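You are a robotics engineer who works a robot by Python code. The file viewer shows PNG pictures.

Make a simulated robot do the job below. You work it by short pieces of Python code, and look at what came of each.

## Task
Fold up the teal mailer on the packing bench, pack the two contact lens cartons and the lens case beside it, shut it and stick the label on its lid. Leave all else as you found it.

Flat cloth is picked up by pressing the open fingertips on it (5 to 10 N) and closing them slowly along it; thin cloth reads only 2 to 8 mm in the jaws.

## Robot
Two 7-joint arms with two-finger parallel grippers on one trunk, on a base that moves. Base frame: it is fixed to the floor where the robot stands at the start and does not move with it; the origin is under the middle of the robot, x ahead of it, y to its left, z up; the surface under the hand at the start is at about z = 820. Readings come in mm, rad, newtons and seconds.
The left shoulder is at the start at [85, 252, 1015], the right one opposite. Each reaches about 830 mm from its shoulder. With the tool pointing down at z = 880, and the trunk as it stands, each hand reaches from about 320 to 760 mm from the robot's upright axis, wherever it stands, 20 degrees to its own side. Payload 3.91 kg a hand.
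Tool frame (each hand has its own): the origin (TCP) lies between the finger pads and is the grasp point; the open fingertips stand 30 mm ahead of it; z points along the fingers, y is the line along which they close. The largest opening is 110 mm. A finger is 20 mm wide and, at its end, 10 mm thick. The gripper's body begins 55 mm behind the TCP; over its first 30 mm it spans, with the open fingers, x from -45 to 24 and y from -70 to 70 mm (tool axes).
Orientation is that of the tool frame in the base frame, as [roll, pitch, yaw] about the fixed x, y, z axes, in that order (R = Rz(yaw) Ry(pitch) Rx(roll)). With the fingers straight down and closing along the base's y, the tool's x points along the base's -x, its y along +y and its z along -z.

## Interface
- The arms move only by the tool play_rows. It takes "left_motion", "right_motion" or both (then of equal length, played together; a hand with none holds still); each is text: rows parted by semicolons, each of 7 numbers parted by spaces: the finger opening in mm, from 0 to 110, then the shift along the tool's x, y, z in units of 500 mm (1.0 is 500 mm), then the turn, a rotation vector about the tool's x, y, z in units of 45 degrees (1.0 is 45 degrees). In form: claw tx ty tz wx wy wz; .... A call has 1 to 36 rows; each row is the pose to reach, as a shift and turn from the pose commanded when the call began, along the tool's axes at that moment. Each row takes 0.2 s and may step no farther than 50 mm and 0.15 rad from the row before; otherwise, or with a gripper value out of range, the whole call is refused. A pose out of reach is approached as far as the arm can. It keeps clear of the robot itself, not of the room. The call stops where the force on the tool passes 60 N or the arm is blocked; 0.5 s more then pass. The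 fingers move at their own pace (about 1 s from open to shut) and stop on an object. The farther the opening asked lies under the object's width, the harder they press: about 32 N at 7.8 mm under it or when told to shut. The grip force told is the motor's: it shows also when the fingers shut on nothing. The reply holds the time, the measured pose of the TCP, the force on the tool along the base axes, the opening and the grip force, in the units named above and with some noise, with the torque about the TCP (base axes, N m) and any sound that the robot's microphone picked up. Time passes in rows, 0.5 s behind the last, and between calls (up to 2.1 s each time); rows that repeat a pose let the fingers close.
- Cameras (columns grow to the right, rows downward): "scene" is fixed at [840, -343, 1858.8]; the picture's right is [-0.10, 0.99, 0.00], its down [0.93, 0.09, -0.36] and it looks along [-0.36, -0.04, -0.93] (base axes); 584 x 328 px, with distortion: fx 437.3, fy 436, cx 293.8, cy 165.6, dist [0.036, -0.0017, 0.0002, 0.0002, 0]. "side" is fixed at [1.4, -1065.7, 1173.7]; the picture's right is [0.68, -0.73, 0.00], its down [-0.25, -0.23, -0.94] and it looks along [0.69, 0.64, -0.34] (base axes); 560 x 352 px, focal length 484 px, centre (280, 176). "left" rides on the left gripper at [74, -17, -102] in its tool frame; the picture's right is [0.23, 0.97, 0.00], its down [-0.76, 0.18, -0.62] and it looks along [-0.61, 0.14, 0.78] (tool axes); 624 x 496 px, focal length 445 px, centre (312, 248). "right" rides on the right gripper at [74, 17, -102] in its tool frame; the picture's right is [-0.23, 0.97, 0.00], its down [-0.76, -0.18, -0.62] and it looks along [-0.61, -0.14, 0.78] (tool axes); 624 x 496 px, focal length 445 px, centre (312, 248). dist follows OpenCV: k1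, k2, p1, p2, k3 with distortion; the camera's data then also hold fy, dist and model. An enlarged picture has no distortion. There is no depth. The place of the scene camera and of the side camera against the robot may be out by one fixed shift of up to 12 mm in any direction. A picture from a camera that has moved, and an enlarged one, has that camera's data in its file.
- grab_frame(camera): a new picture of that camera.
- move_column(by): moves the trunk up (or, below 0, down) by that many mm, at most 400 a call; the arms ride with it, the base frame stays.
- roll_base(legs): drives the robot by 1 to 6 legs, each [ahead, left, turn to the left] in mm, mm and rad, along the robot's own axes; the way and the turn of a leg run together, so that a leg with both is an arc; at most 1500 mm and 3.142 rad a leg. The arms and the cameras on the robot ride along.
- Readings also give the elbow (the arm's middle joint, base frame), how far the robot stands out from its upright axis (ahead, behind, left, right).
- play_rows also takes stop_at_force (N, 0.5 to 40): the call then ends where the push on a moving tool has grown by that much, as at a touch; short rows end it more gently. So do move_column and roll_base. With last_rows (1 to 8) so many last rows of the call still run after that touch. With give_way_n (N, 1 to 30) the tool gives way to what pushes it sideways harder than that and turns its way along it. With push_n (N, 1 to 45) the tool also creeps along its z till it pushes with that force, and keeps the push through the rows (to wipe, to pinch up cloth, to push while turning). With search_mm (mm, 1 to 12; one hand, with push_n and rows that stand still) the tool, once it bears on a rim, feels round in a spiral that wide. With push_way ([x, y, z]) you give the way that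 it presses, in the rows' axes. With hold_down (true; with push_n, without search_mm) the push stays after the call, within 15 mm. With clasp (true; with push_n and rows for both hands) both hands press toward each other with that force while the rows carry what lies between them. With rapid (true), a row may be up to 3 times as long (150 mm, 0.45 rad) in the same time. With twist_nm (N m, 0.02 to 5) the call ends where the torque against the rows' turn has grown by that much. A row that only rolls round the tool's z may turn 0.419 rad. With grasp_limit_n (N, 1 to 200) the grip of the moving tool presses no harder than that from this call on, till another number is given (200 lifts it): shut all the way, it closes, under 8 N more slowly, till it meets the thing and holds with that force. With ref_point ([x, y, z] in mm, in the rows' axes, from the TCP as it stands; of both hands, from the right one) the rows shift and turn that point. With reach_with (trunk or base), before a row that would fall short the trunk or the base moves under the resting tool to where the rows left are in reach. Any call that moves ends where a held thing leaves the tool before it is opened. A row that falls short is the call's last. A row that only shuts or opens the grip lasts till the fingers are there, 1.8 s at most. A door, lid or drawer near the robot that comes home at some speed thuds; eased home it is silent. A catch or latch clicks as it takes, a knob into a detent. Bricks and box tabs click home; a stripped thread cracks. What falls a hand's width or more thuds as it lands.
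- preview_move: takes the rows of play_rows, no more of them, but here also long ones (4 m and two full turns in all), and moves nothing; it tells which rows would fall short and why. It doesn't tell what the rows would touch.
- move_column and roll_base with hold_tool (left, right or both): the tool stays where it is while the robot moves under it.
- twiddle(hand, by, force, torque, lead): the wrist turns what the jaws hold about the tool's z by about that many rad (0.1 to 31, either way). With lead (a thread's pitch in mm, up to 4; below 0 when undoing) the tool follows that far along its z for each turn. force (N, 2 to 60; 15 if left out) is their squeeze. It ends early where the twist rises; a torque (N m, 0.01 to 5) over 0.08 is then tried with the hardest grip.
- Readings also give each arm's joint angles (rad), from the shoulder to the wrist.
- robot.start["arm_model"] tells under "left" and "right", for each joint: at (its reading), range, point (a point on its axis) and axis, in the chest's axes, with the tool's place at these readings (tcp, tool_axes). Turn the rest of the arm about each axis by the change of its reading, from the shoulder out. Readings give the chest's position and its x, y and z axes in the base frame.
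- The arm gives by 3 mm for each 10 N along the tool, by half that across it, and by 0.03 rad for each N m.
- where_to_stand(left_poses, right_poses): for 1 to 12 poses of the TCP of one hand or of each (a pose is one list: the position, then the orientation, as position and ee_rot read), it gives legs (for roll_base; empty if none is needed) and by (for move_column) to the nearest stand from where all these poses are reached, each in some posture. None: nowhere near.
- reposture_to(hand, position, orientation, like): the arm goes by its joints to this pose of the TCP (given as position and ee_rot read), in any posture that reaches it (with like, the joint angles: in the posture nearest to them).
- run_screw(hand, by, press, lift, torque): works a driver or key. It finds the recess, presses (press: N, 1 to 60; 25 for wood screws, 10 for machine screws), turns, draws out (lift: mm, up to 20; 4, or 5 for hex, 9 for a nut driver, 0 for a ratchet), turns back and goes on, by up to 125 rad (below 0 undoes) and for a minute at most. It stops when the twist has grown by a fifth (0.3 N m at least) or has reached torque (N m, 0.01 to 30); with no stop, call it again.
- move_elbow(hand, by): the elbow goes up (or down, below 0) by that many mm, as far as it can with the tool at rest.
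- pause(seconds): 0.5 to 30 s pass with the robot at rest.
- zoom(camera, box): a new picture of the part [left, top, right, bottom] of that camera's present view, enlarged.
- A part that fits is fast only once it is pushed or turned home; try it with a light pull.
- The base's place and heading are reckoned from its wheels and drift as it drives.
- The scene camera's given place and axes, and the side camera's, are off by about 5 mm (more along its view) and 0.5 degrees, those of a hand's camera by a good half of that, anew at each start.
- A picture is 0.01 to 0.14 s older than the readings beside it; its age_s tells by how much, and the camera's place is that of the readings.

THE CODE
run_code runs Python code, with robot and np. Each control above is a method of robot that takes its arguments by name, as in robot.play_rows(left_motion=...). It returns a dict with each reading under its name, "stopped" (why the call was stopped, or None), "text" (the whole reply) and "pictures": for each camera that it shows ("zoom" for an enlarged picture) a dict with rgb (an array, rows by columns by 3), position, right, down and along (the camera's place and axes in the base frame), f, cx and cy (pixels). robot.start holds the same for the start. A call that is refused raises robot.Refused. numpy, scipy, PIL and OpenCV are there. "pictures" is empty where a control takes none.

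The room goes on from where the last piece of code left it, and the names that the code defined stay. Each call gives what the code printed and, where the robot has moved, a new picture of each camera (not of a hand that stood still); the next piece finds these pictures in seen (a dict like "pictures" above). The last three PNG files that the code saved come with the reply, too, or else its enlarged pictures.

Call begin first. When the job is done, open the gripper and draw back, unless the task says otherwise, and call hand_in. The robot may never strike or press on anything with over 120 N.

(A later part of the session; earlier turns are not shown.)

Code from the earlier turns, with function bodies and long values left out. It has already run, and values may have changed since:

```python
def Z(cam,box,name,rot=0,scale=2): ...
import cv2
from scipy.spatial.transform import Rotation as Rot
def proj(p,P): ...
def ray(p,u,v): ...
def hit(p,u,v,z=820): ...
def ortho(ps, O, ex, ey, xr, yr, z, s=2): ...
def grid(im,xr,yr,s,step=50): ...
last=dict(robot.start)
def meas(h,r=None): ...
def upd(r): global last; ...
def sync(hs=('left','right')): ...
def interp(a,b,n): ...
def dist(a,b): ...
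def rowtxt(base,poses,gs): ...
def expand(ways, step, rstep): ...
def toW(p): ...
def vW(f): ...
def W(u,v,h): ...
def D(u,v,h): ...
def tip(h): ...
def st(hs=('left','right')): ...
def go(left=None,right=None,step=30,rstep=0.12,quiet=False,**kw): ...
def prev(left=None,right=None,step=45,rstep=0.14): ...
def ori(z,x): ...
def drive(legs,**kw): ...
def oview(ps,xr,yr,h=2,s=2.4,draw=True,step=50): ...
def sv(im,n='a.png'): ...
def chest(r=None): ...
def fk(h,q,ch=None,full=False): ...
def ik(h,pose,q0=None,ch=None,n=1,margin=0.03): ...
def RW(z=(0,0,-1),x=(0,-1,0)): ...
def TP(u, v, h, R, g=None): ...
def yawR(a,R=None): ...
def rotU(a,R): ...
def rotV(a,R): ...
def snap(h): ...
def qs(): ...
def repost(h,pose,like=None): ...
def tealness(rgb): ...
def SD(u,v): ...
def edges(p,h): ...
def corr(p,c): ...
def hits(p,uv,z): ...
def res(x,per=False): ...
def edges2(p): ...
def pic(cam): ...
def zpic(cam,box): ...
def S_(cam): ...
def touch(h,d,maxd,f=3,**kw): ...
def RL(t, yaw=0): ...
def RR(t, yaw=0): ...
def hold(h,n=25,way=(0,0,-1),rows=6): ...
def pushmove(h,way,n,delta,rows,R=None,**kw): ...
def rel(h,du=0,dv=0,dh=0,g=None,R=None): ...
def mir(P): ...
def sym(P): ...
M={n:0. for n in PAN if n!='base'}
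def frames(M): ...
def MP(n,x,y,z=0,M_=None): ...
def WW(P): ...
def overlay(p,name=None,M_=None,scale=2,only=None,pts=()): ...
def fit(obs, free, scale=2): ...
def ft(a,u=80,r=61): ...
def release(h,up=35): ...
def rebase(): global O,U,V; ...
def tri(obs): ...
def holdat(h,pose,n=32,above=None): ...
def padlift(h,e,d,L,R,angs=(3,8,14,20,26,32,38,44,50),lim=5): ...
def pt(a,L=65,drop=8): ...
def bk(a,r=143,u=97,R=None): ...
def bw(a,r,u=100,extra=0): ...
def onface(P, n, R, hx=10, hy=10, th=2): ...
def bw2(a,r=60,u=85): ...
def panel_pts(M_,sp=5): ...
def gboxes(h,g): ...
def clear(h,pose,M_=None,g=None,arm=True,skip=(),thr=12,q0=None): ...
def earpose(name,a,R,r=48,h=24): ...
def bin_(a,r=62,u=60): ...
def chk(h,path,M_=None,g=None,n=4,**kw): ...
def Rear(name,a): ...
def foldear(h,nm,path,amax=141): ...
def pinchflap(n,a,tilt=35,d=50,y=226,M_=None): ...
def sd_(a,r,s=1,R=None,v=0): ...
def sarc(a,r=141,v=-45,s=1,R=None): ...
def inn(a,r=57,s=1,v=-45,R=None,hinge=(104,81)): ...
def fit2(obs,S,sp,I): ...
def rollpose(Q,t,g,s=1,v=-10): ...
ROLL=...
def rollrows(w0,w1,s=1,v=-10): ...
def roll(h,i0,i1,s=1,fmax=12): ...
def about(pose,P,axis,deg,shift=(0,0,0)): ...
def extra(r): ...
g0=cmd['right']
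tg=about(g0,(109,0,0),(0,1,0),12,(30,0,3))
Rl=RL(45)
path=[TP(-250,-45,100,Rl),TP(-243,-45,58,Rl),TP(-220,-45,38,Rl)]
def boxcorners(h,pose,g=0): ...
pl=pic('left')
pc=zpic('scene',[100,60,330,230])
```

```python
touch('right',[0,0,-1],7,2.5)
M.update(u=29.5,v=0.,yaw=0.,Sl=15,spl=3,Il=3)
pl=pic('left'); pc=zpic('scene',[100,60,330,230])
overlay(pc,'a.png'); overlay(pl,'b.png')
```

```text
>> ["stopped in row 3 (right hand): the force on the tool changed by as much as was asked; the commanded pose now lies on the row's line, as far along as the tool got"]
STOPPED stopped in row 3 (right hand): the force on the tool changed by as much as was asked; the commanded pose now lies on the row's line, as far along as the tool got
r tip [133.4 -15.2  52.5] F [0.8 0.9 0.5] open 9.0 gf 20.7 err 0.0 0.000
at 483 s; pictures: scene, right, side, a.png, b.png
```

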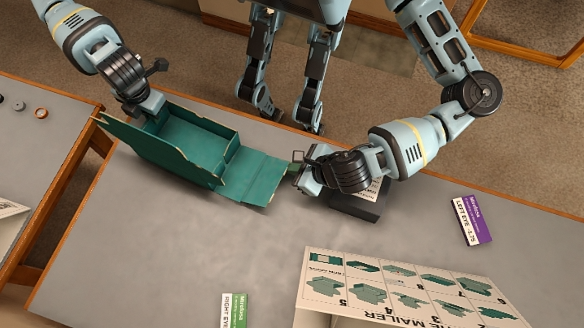

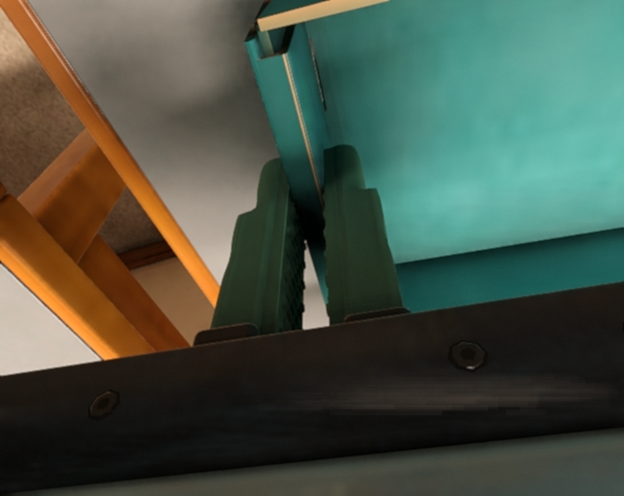

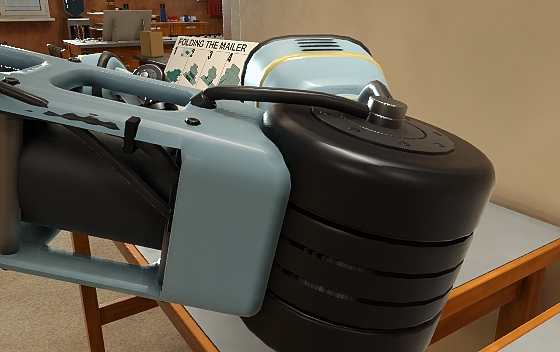

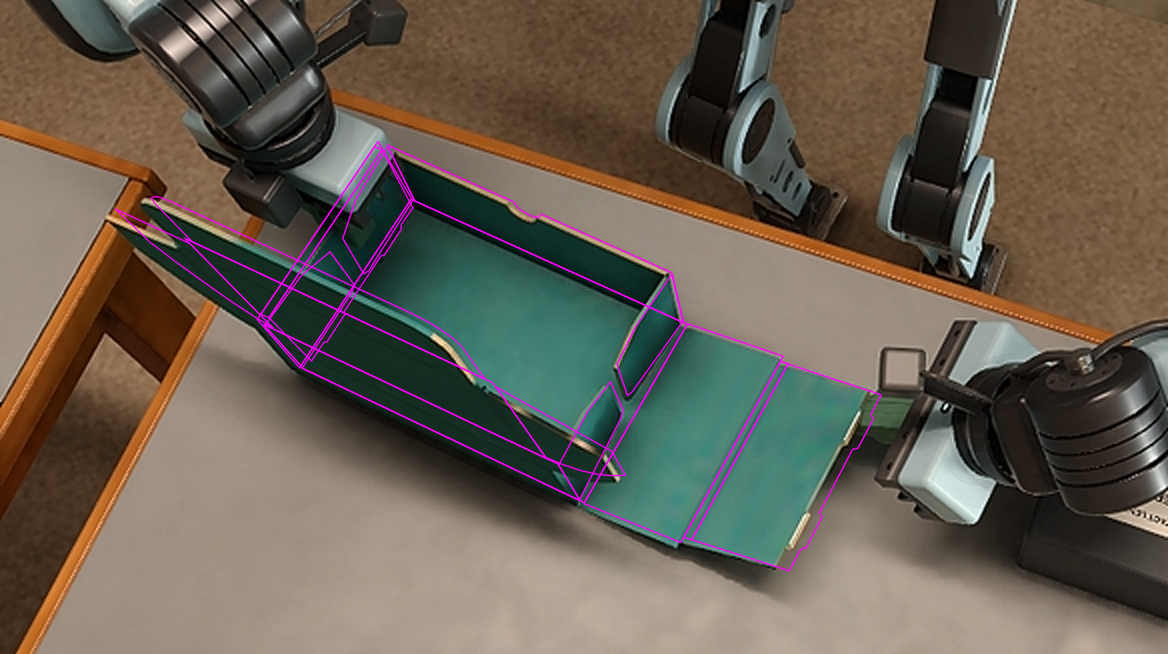

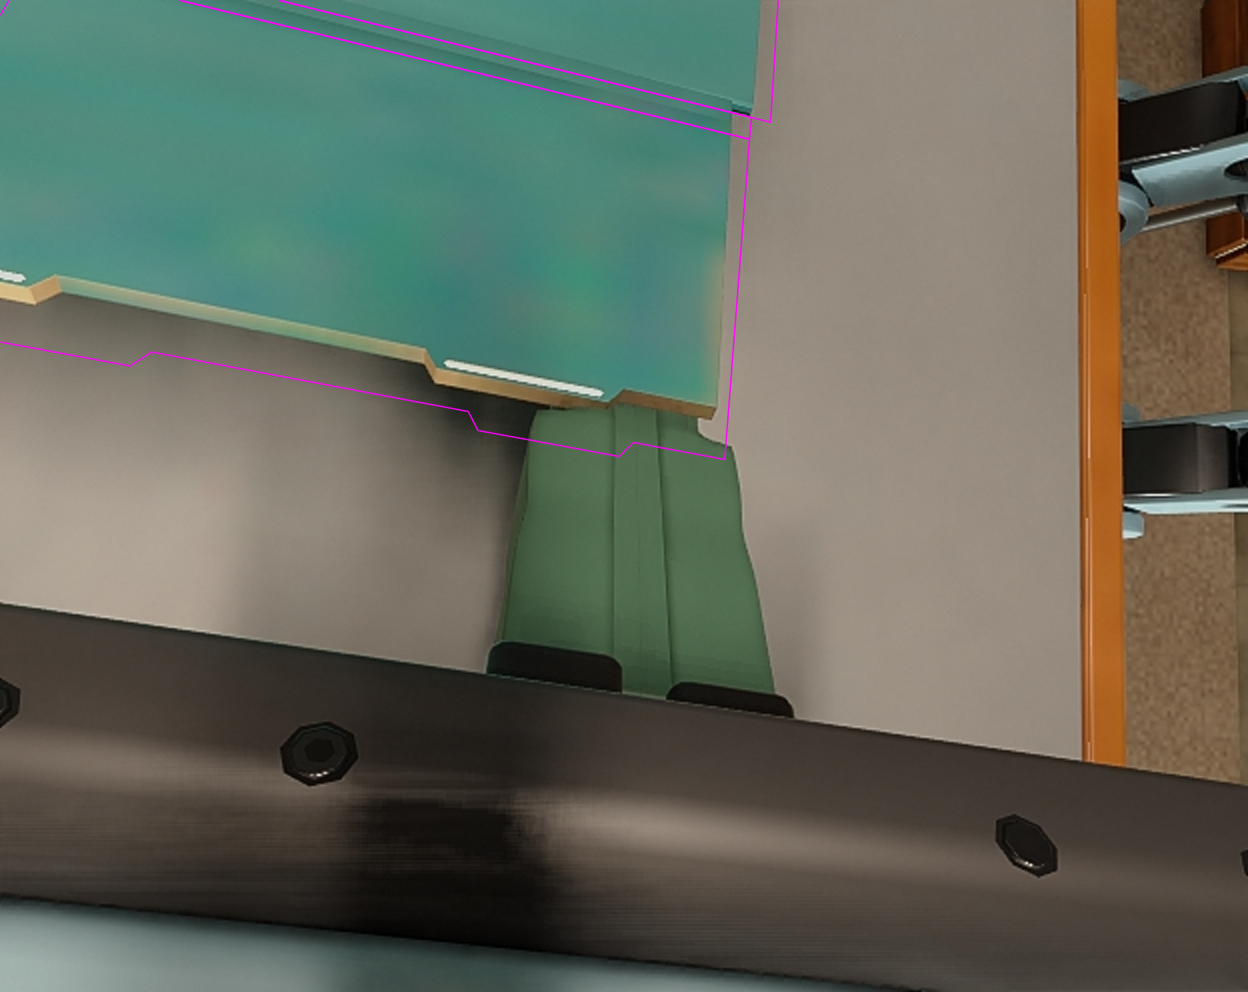

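```python
fit([(pl,'Il',-265.5,-64,716,408),(pl,'Il',-265.5,23,60,281),(pl,'Sl',-185.5,-70.5,754,108),(pc,'Il',-265.5,64,778,565),(pc,'Sl',-185.5,71,679,545),(pc,'F',-10,-143.5,541,217),(pc,'F',-106,-143.5,668,273),(pc,'F',10,-143.5,508,202)],['u','v','yaw','Sl','Il'])
rebase(); Rl=RL(45); st()
path=[sarc(a,138,-40,-1,Rl) for a in (20,26,32,38,44,50)]
path2=[sarc(a,138,-40,-1,Rl) for a in (56,62,68,74,80)]+[inn(a,57,-1,-40,Rl) for a in (85,100,115,130,145,160,175)]
prev(left=path+path2)
m=dict(M); 
for p in path2: print([c for c in clear('left',p,m,0) if c[2] not in ('Il','Sl','spl')])
go(left=path,step=8)
pc=zpic('scene',[100,60,330,230]); sv(cv2.resize(pc['rgb'],None,fx=2,fy=2),'a.png')
```

```text
{'u': 27.3, 'v': 3.8, 'yaw': -0.5, 'Sl': 19.3, 'Il': 7.1} res 7.2
l tip [-239.4  -52.3   38.5] F [-1.  -0.6 -0.8] open 0.0 gf 18.1 err 1.4 0.005
r tip [106.3 -18.1  52.5] F [0.8 0.9 0.5] open 9.0 gf 20.7 err 0.0 0.000
18 rows: every row is in reach
[]
[]
[]
[]
[]
[]
[]
[]
[]
[]
[]
[]
l tip [-194.9  -42.3  106. ] F [-0.8 -0.9 -0.3] open 0.0 gf 18.2 err 3.7 0.009
at 486 s; pictures: scene, left, side, a.png
```

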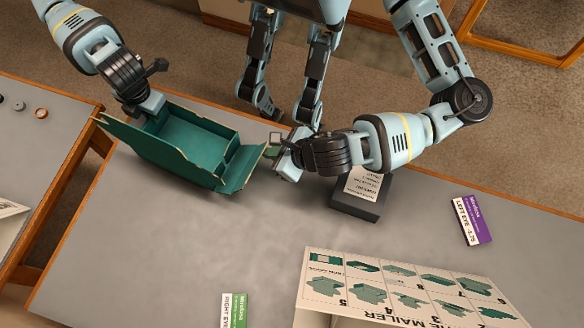

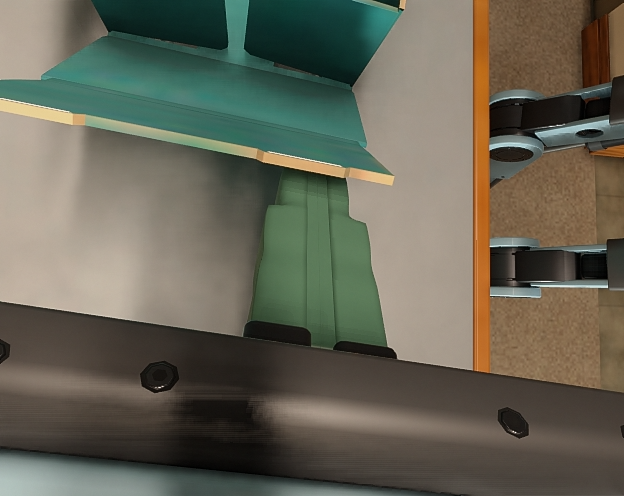

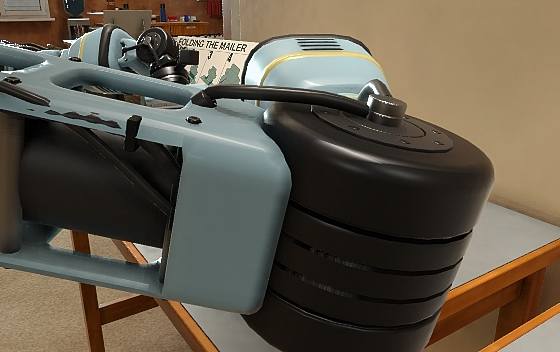

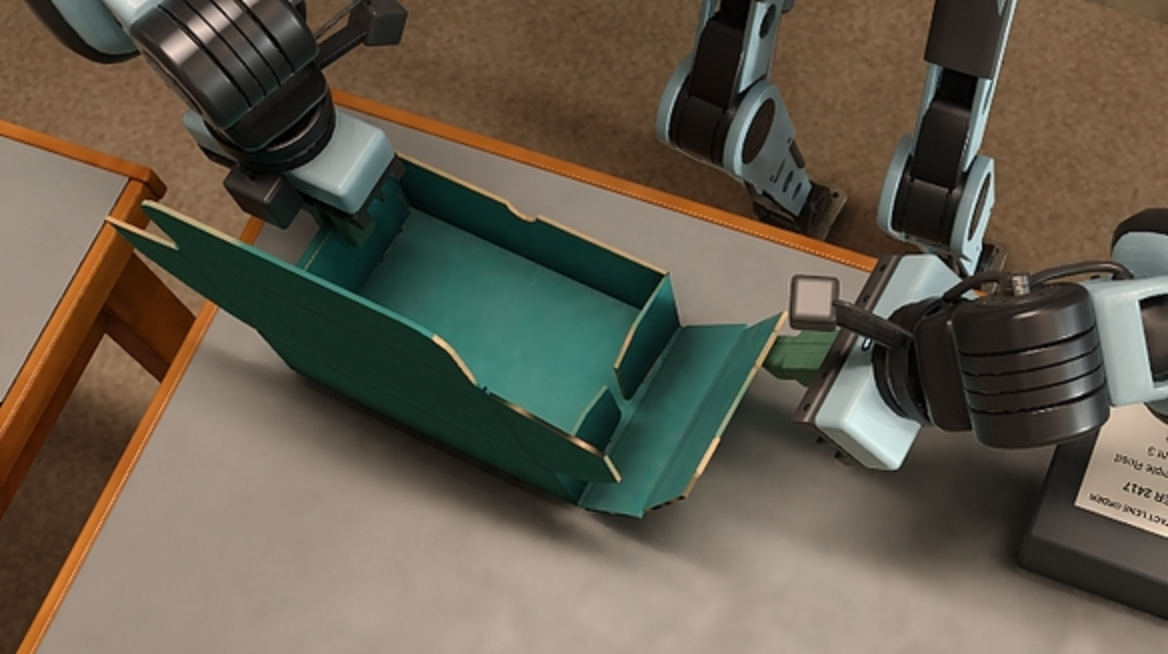

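```python
for p in path2[:6]:
    r=go(left=[p],step=8,quiet=True); st(['left'])
    if r['stopped'] or np.linalg.norm(last['left_force'])>8: break
st()
pc=zpic('scene',[100,60,330,230]); sv(cv2.resize(pc['rgb'],None,fx=2,fy=2),'a.png')
```

```text
l tip [-183.6  -41.   116.2] F [-1.1  0.4  0.3] open 0.0 gf 17.6 err 2.2 0.006
l tip [-171.2  -39.   123.4] F [-1.4 -0.2 -0.5] open 0.0 gf 17.9 err 2.4 0.009
l tip [-157.9  -40.4  130.2] F [-0.6 -0.6  0. ] open 0.0 gf 17.7 err 2.3 0.009
l tip [-145.7  -41.2  133.9] F [-0.7 -0.1 -1.1] open 0.0 gf 18.2 err 1.6 0.008
l tip [-131.8  -39.3  137.8] F [-1.1  0.9 -0.6] open 0.0 gf 18.2 err 1.0 0.007
l tip [-116.1  -39.7  136.6] F [-0.8  0.5  0.1] open 0.0 gf 17.8 err 2.7 0.007
l tip [-116.1  -39.7  136.6] F [-0.8  0.5  0.1] open 0.0 gf 17.8 err 2.7 0.007
r tip [106.6 -18.   52.5] F [ 1.   1.1 -0.3] open 9.0 gf 21.2 err 0.2 0.012
at 491 s; pictures: scene, left, side, a.png
```

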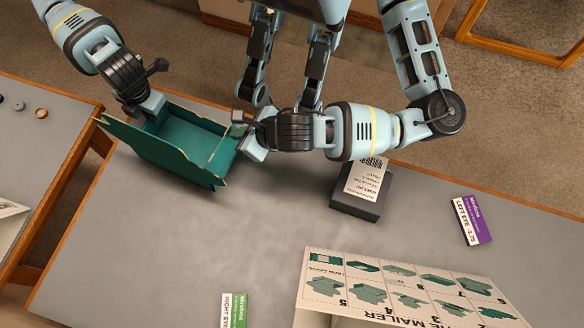

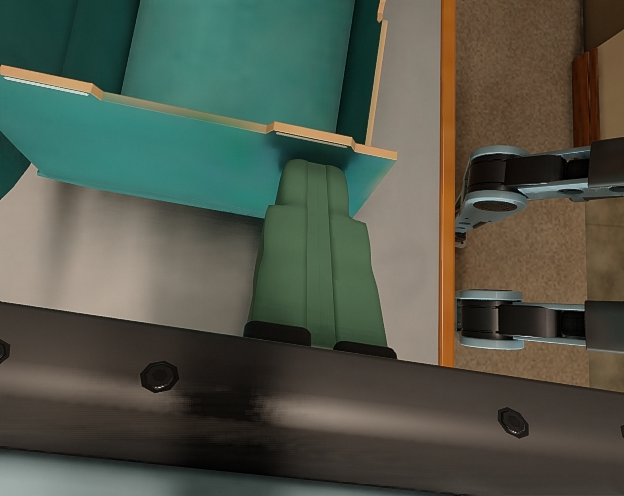

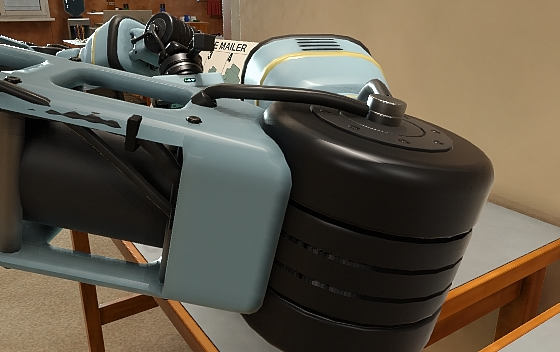

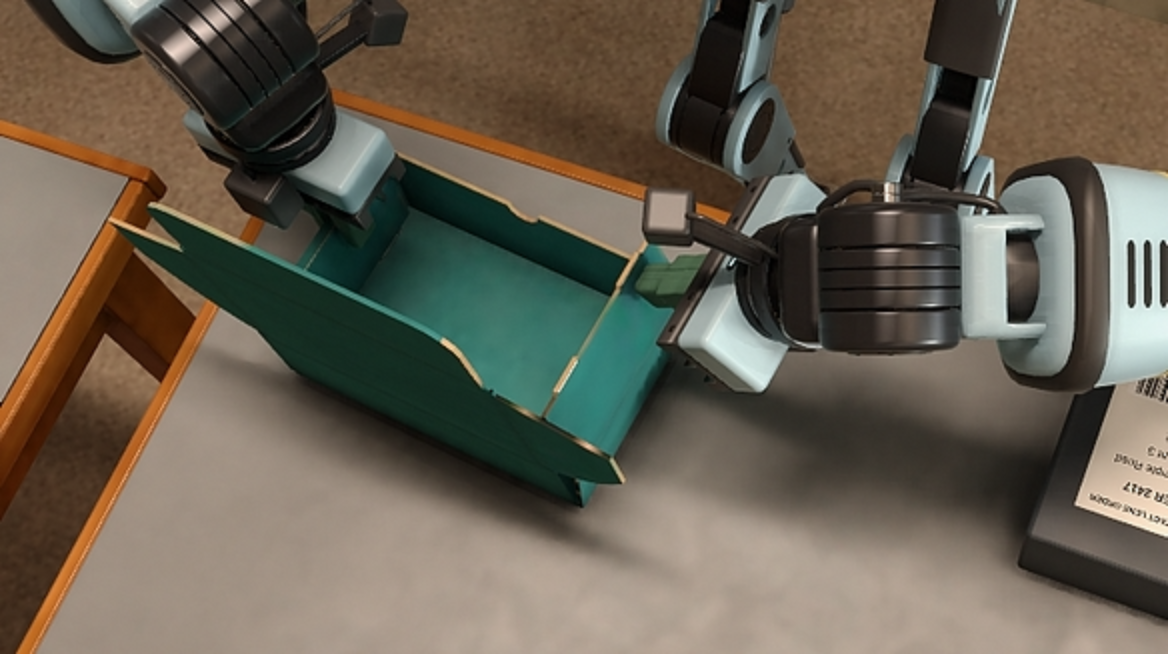

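```python
for a in (95,105,115,130,145,160,175):
    r=go(left=[inn(a,57,-1,-40,Rl)],step=8,quiet=True); print(a,end=' '); st(['left'])
    if r['stopped'] or np.linalg.norm(last['left_force'])>8: break
st()
pc=zpic('scene',[100,60,330,230]); sv(cv2.resize(pc['rgb'],None,fx=2,fy=2),'a.png')
```

```text
95 l tip [-105.8  -40.2  137.5] F [-0.2  0.2  0.1] open 0.0 gf 18.2 err 2.0 0.007
105 l tip [-93.5 -39.1 137.5] F [-0.6  0.3  0.6] open 0.0 gf 18.6 err 2.8 0.004
115 l tip [-84.6 -39.1 135. ] F [-1.7 -0.8  0.7] open 0.0 gf 17.9 err 1.1 0.005
130 l tip [-69.4 -39.6 126.5] F [-1.4  0.   0. ] open 0.0 gf 18.0 err 0.5 0.004
145 l tip [-58.2 -40.4 115.2] F [-1.9  1.9  1.3] open 0.0 gf 17.9 err 2.0 0.004
160 l tip [-51.5 -39.  106.2] F [-1.   0.6  2.3] open 0.0 gf 17.9 err 1.5 0.004
175 l tip [-45.9 -41.   94.5] F [-1.1 -0.1  2. ] open 0.0 gf 17.9 err 2.4 0.006
l tip [-45.9 -41.   94.5] F [-1.1 -0.1  2. ] open 0.0 gf 17.9 err 2.4 0.006
r tip [106.7 -18.2  52.5] F [ 1.  -0.4 -1.4] open 9.0 gf 21.3 err 0.0 0.014
at 497 s; pictures: scene, left, side, a.png
```

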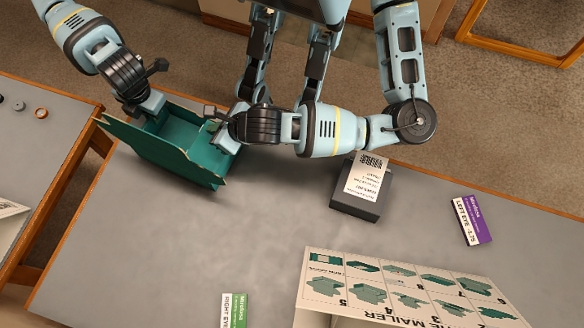

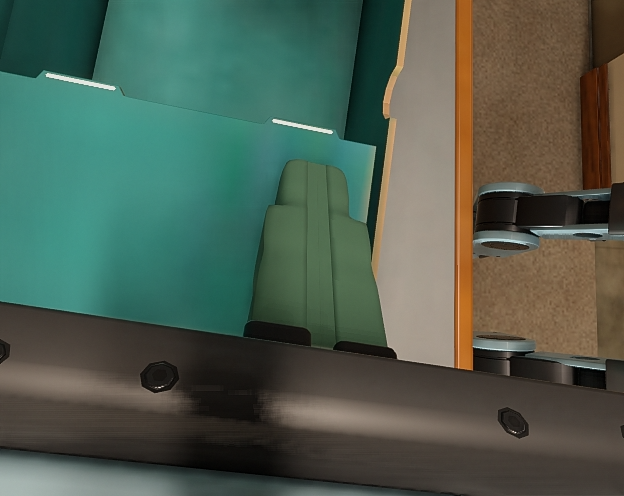

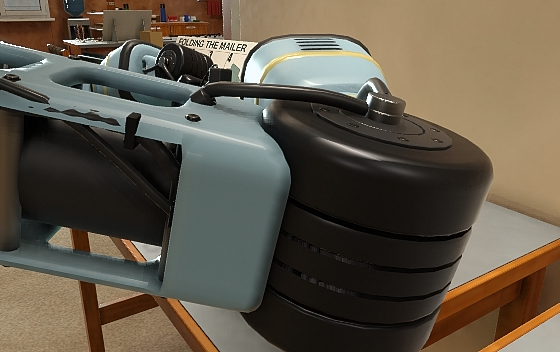

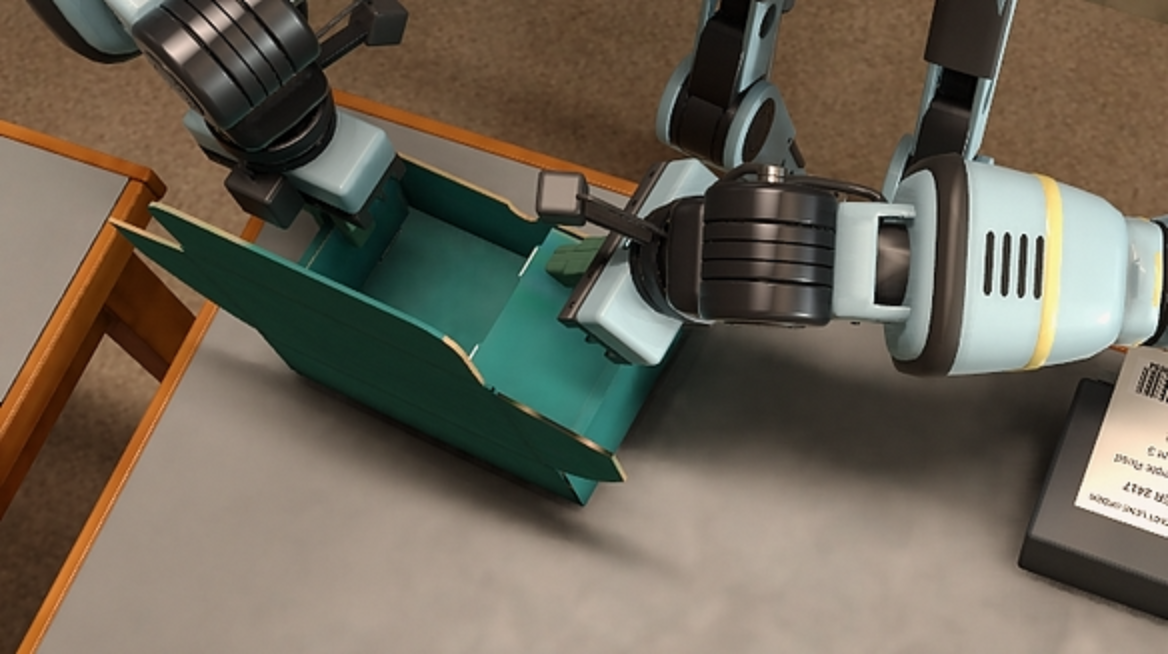

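```python
go(left=[inn(a,57,-1,-40,Rl) for a in (160,145,130,115,100,85)]+[TP(-150,-40,140,Rl),TP(-215,-40,140,Rl)],step=12)
p0=rollpose(*ROLL[0][:3],s=-1)
pm=(p0[0]+D(-10,0,45),p0[1],100)
prev(left=[pm,p0]+[rollpose(*w[:3],s=-1) for w in ROLL[1:]])
pc=zpic('scene',[100,60,330,230]); pl=pic('left')
M.update(Sl=63,spl=21,Il=21)
overlay(pc,'a.png'); overlay(pl,'b.png')
```

```text
l tip [-214.8  -40.1  139.7] F [-0.3 -0.4  0.1] open 0.0 gf 17.9 err 0.4 0.007
28 rows: every row is in reach
at 501 s; pictures: scene, left, side, a.png, b.png
```

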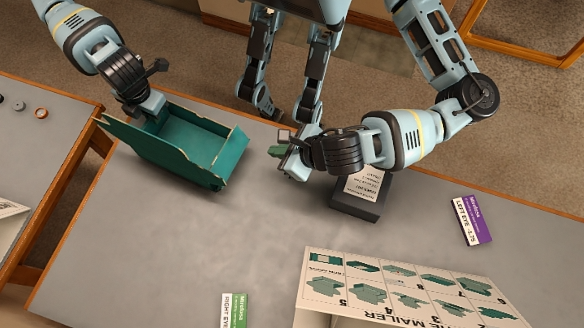

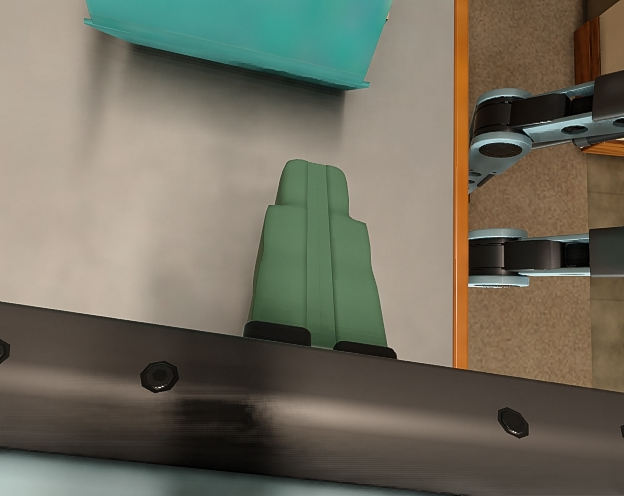

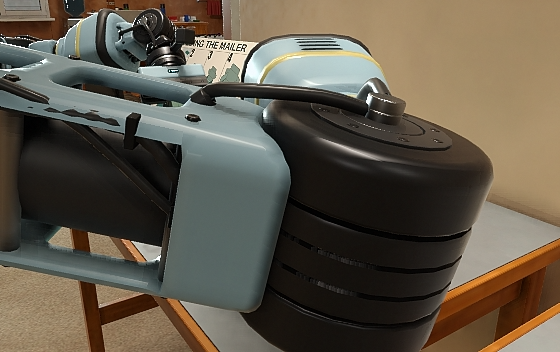

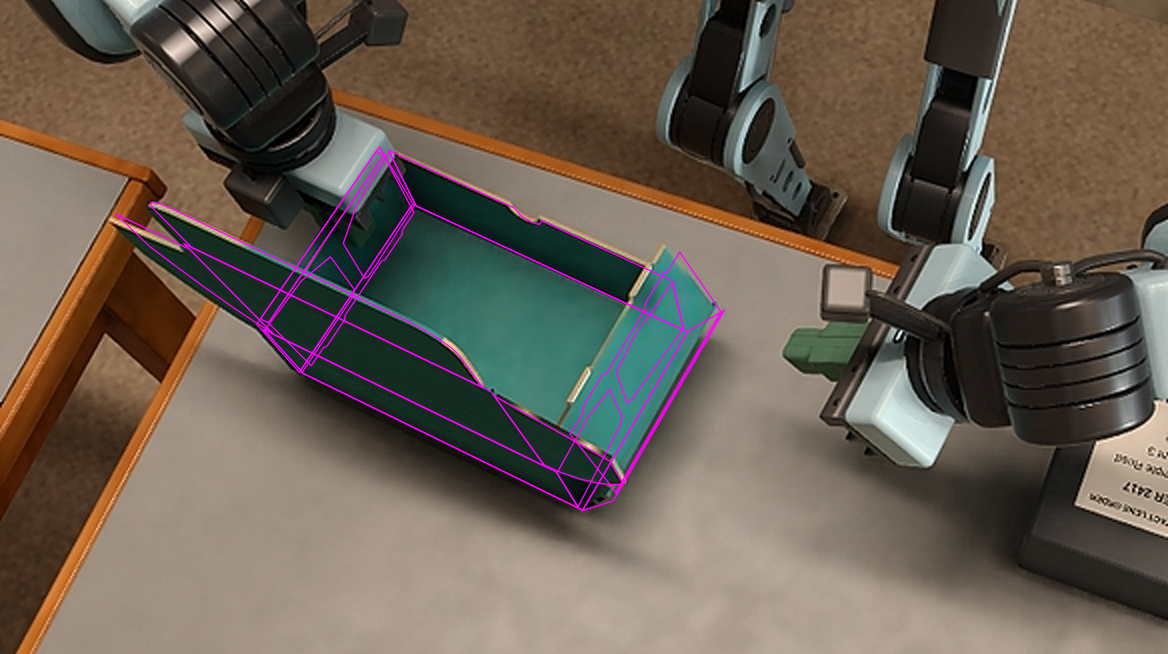

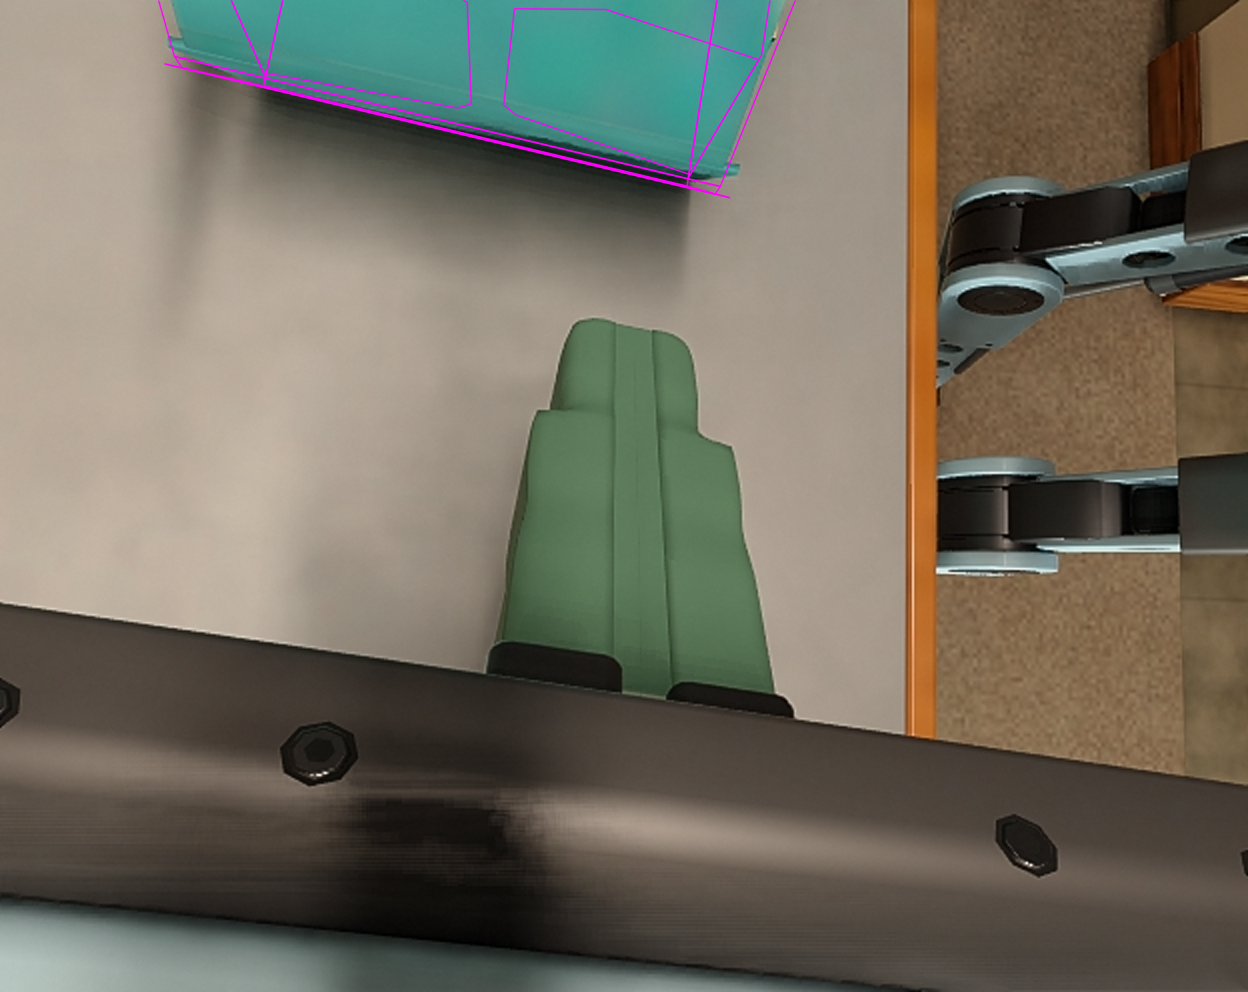

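```python
fit([(pl,'Sl',-185.5,-70.5,738,170),(pl,'Sl',-185.5,71,169,42),(pc,'Il',-265.5,-64,665,246),(pc,'Sl',-185.5,-70.5,716,306),(pc,'F',-10,-143.5,541,217),(pc,'F',10,-143.5,508,202)],['u','v','Sl','Il'])
rebase()
p0=rollpose(*ROLL[0][:3],s=-1); pm=(p0[0]+D(-15,0,45),p0[1],100)
mid=TP(-225,-25,150,yawR(45,rotV(0,RW())) if False else Rot.from_matrix([Rl,p0[1]]).mean().as_matrix(),100)
chk('left',[mid,pm,p0])
go(left=[mid,pm,p0],step=20,grasp_limit_n=200)
print(roll('left',0,3,s=-1)); st()
pc=zpic('scene',[100,60,330,230]); sv(cv2.resize(pc['rgb'],None,fx=2,fy=2),'a.png')
```

```text
{'u': 3.2, 'v': -0.6, 'Sl': 65.2, 'Il': 21.4} res 4.6
l tip [-181.   -10.9   86.3] F [-0.9 -0.2  0.4] open 99.5 gf 0.1 err 1.4 0.005
1 Q [-173.4   -9.5   54.6] F [-0.  -0.5 -0.9] open 99.5 gf 0.1
2 Q [-132.2   -9.6   48.6] F [ 0.2 -0.8 -0.4] open 94.5 gf 0.0
3 Q [-110.5  -10.    47.3] F [0.4 0.  1.2] open 79.5 gf 0.1
True
l tip [-82.3 -10.   75.3] F [0.4 0.  1.2] open 79.5 gf 0.1 err 1.7 0.004
r tip [103.3 -17.5  52.5] F [-0.  -0.4 -0.1] open 9.0 gf 21.2 err 0.1 0.012
at 510 s; pictures: scene, left, side, a.png
```

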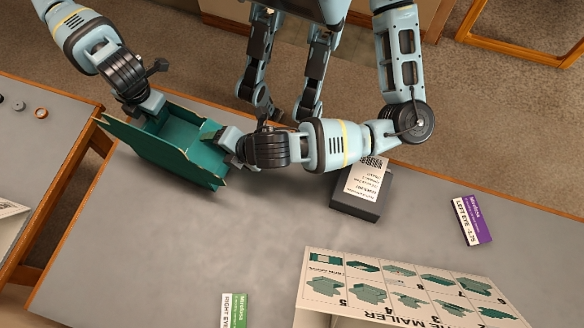

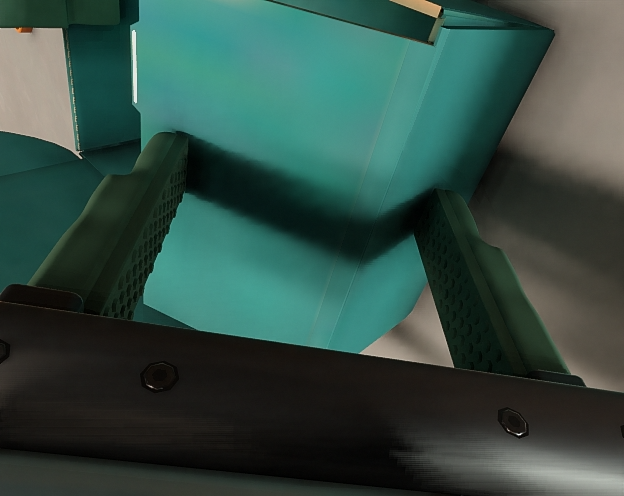

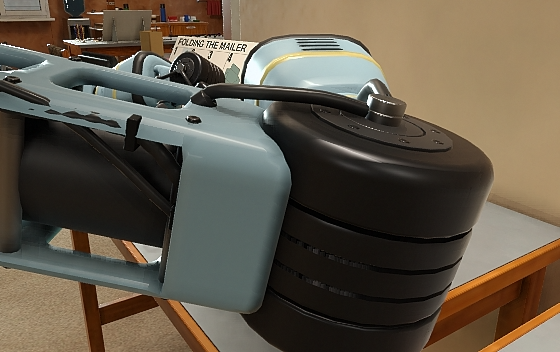

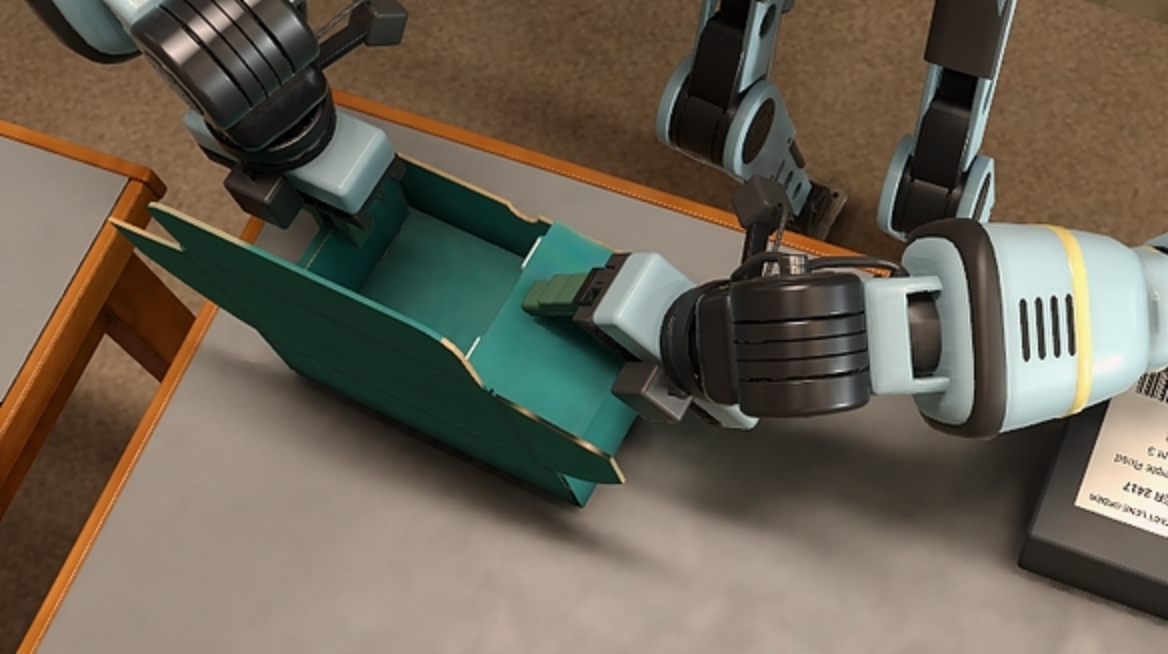

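```python
print(roll('left',3,6,s=-1,fmax=9)); st()
pc=zpic('scene',[100,60,330,230]); sv(cv2.resize(pc['rgb'],None,fx=2,fy=2),'a.png')
```

```text
4 Q [-110.9   -9.8   47.3] F [-0.  -0.8  2.3] open 72.9 gf 0.8
5 Q [-111.3  -11.    45.2] F [ 0.8 -0.8  0.8] open 67.2 gf 0.7
6 Q [-111.5   -9.6   41.8] F [-1.4  0.4  0.6] open 55.3 gf 1.4
True
l tip [-84.7  -9.7  48.9] F [-1.4  0.4  0.6] open 55.3 gf 1.4 err 1.3 0.006
r tip [103.4 -17.5  52.5] F [ 0.9 -1.6 -0.6] open 9.0 gf 21.0 err 0.1 0.011
at 514 s; pictures: scene, left, side, a.png
```

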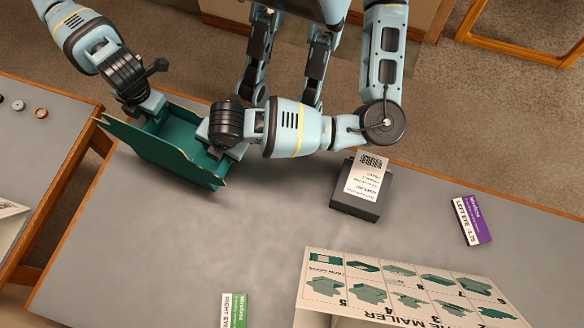

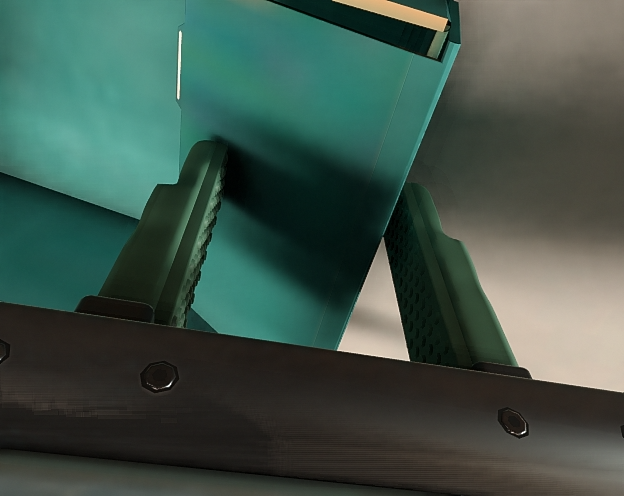

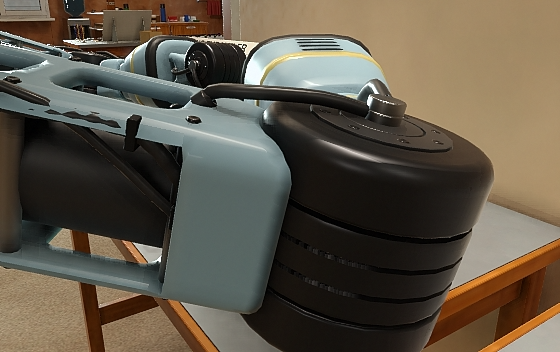

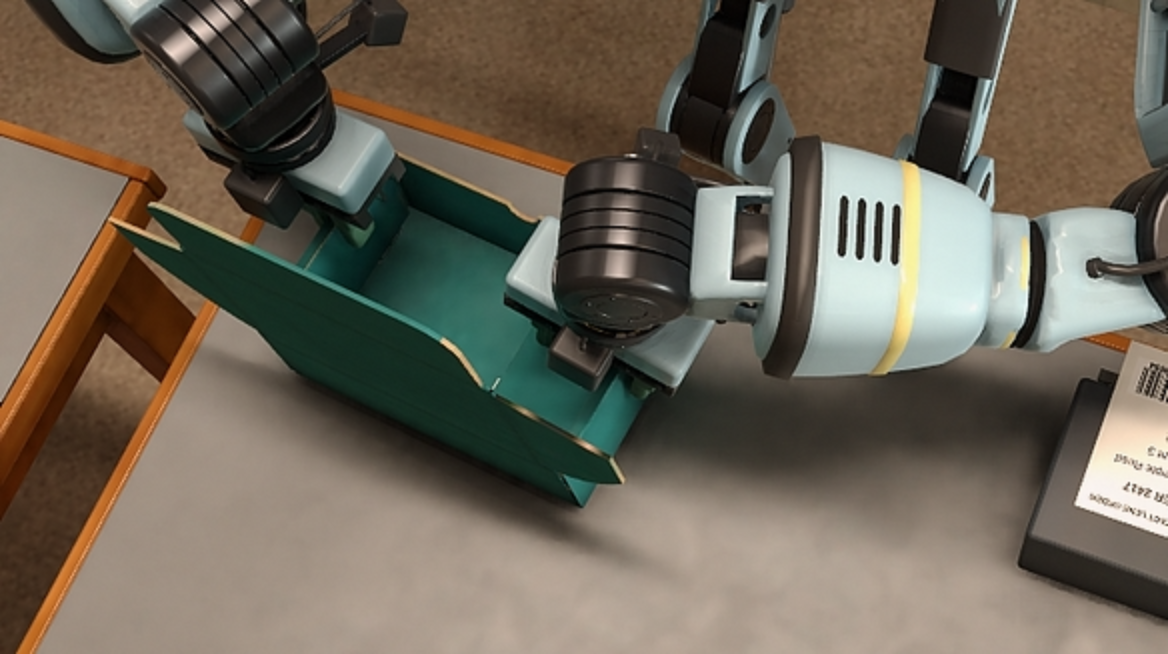

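```python
print(roll('left',6,9,s=-1,fmax=9)); st()
```

```text
7 Q [-110.6   -9.1   38.2] F [ 1.  -0.7  1.4] open 46.3 gf 0.9
8 Q [-110.3  -11.3   32.7] F [-1.4 -1.4  1. ] open 34.3 gf 2.1
9 Q [-108.9  -10.4   30.6] F [-2.4  0.5  2.6] open 24.2 gf 7.9
True
l tip [-96.8 -10.4  30.5] F [-2.4  0.5  2.6] open 24.2 gf 7.9 err 1.8 0.006
r tip [103.9 -17.5  52.4] F [ 2.8  0.2 -0.8] open 9.0 gf 20.8 err 0.5 0.013
at 518 s; pictures: scene, left, side
```

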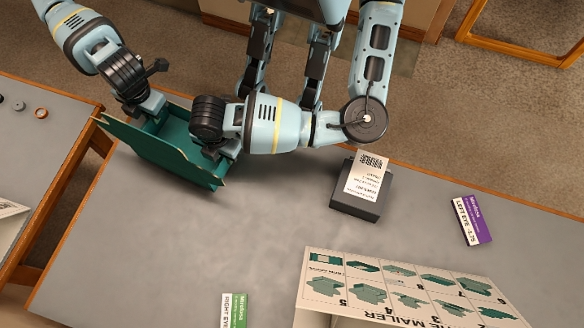

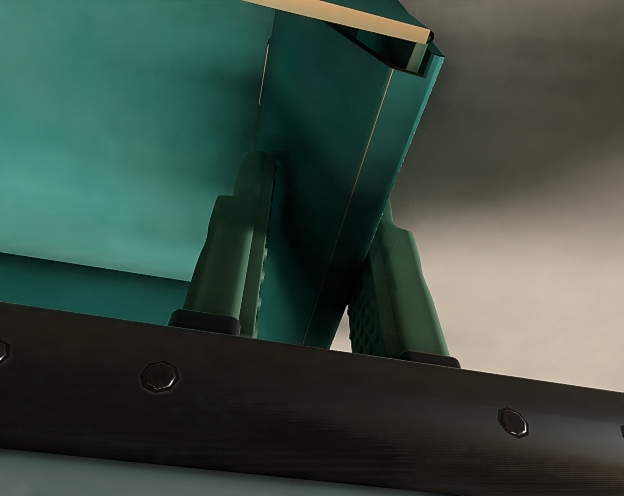

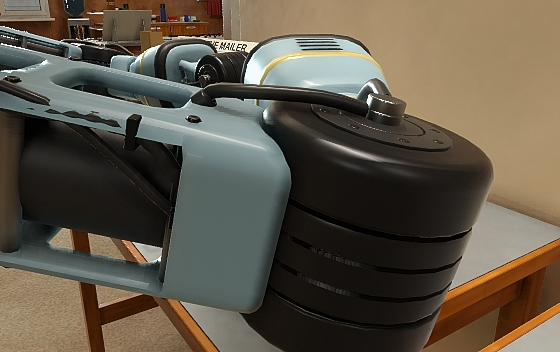

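```python
def stepclose(h,s,Q,g):
    p=rollpose(Q,0,g,s); r=go(**{h:[p[:2]+(g,)]*3},quiet=True); 
    print(g,end=' '); st([h]); print('   ',[l for l in r['text'].split('\n') if 'sound' in l.lower() or 'click' in l.lower()])
    return r
for Q,g in [((111.3,31),20),((111.3,31.5),16),((111,32),12.5)]:
    r=stepclose('left',-1,Q,g)
    if r['stopped'] or np.linalg.norm(last['left_force'])>20: break
st()
```

```text
20 l tip [-98.8 -10.3  31.3] F [ 0.4 -1.3  5. ] open 23.3 gf 12.4 err 2.4 0.006
    []
16 l tip [-100.5  -10.3   32.2] F [-0.5 -1.6  5.1] open 20.4 gf 16.2 err 2.5 0.016
    []
12.5 l tip [-101.9  -10.    31.9] F [ 1.1 -0.9  4.4] open 18.4 gf 25.5 err 2.2 0.021
    []
l tip [-101.9  -10.    31.9] F [ 1.1 -0.9  4.4] open 18.4 gf 25.5 err 2.2 0.021
r tip [102.8 -17.7  52.5] F [-1.9 -1.2 -1.6] open 9.0 gf 21.2 err 0.5 0.007
at 521 s; pictures: scene, left, side
```

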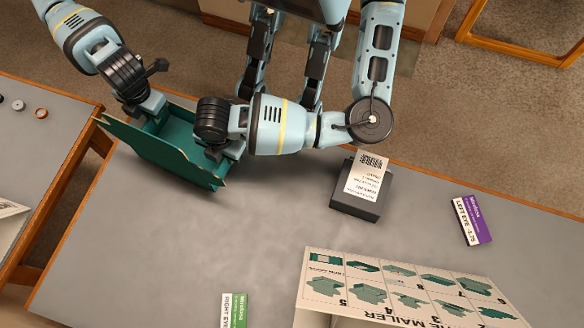

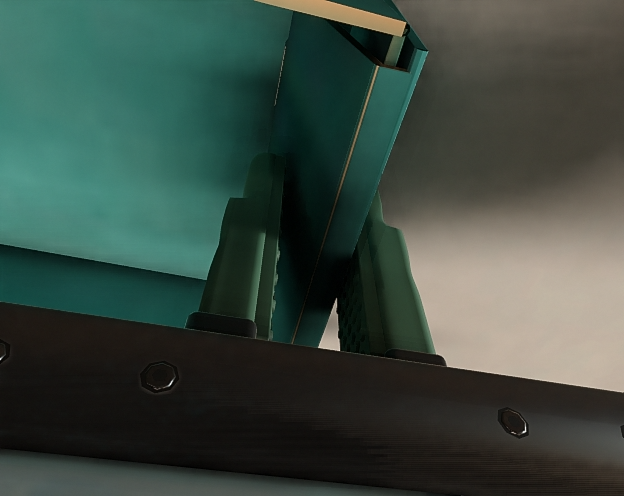

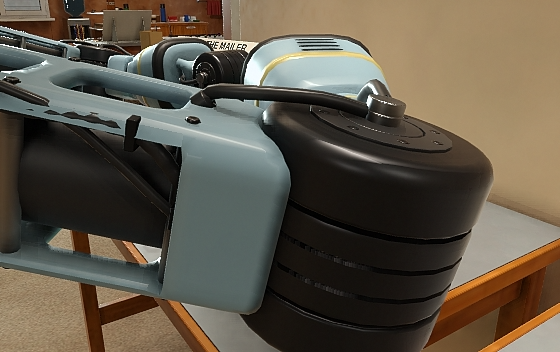

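```python
r=go(left=[TP(-104,-10,34.5,RW(),12.5)]*3); 
r=go(left=[TP(-105.5,-10,34.5,RW(),6)]*4); st(['right'])
```

```text
l tip [-101.8   -9.9   34.5] F [ 0.6 -0.4  1.6] open 18.3 gf 18.8 err 1.9 0.014
l tip [-104.3  -10.6   35.3] F [ 0.7 -0.5  0.8] open 14.2 gf 24.3 err 1.5 0.006
r tip [102.8 -17.6  52.5] F [-1.8 -0.5 -0.5] open 9.0 gf 20.9 err 0.4 0.008
at 523 s; pictures: scene, left, side
```

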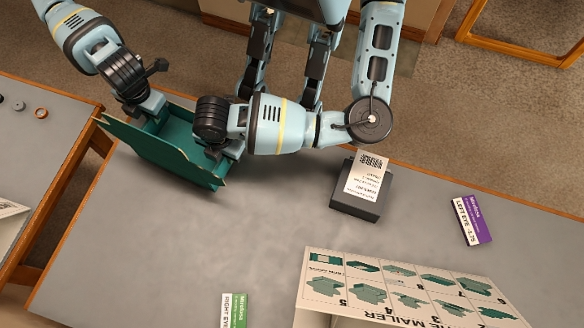

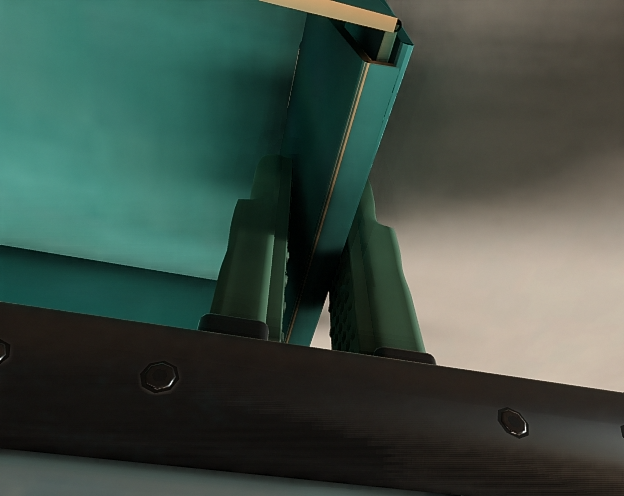

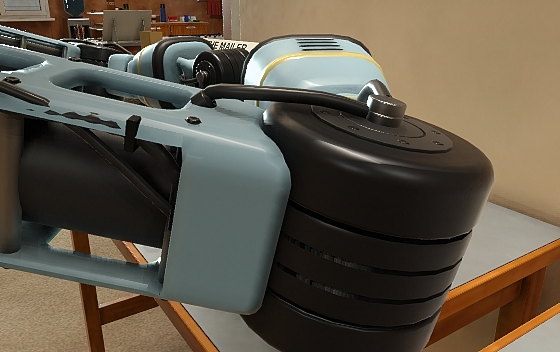

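```python
r=go(left=[TP(-106.5,-10,35,RW(),0)]*6); st(['right'])
```

```text
l tip [-104.8  -10.3   34.8] F [1.5 0.9 0.9] open 13.4 gf 21.5 err 1.5 0.006
r tip [102.6 -17.4  52.5] F [-1.6  0.3 -1.1] open 9.0 gf 21.3 err 0.6 0.006
at 524 s; pictures: scene, side
```

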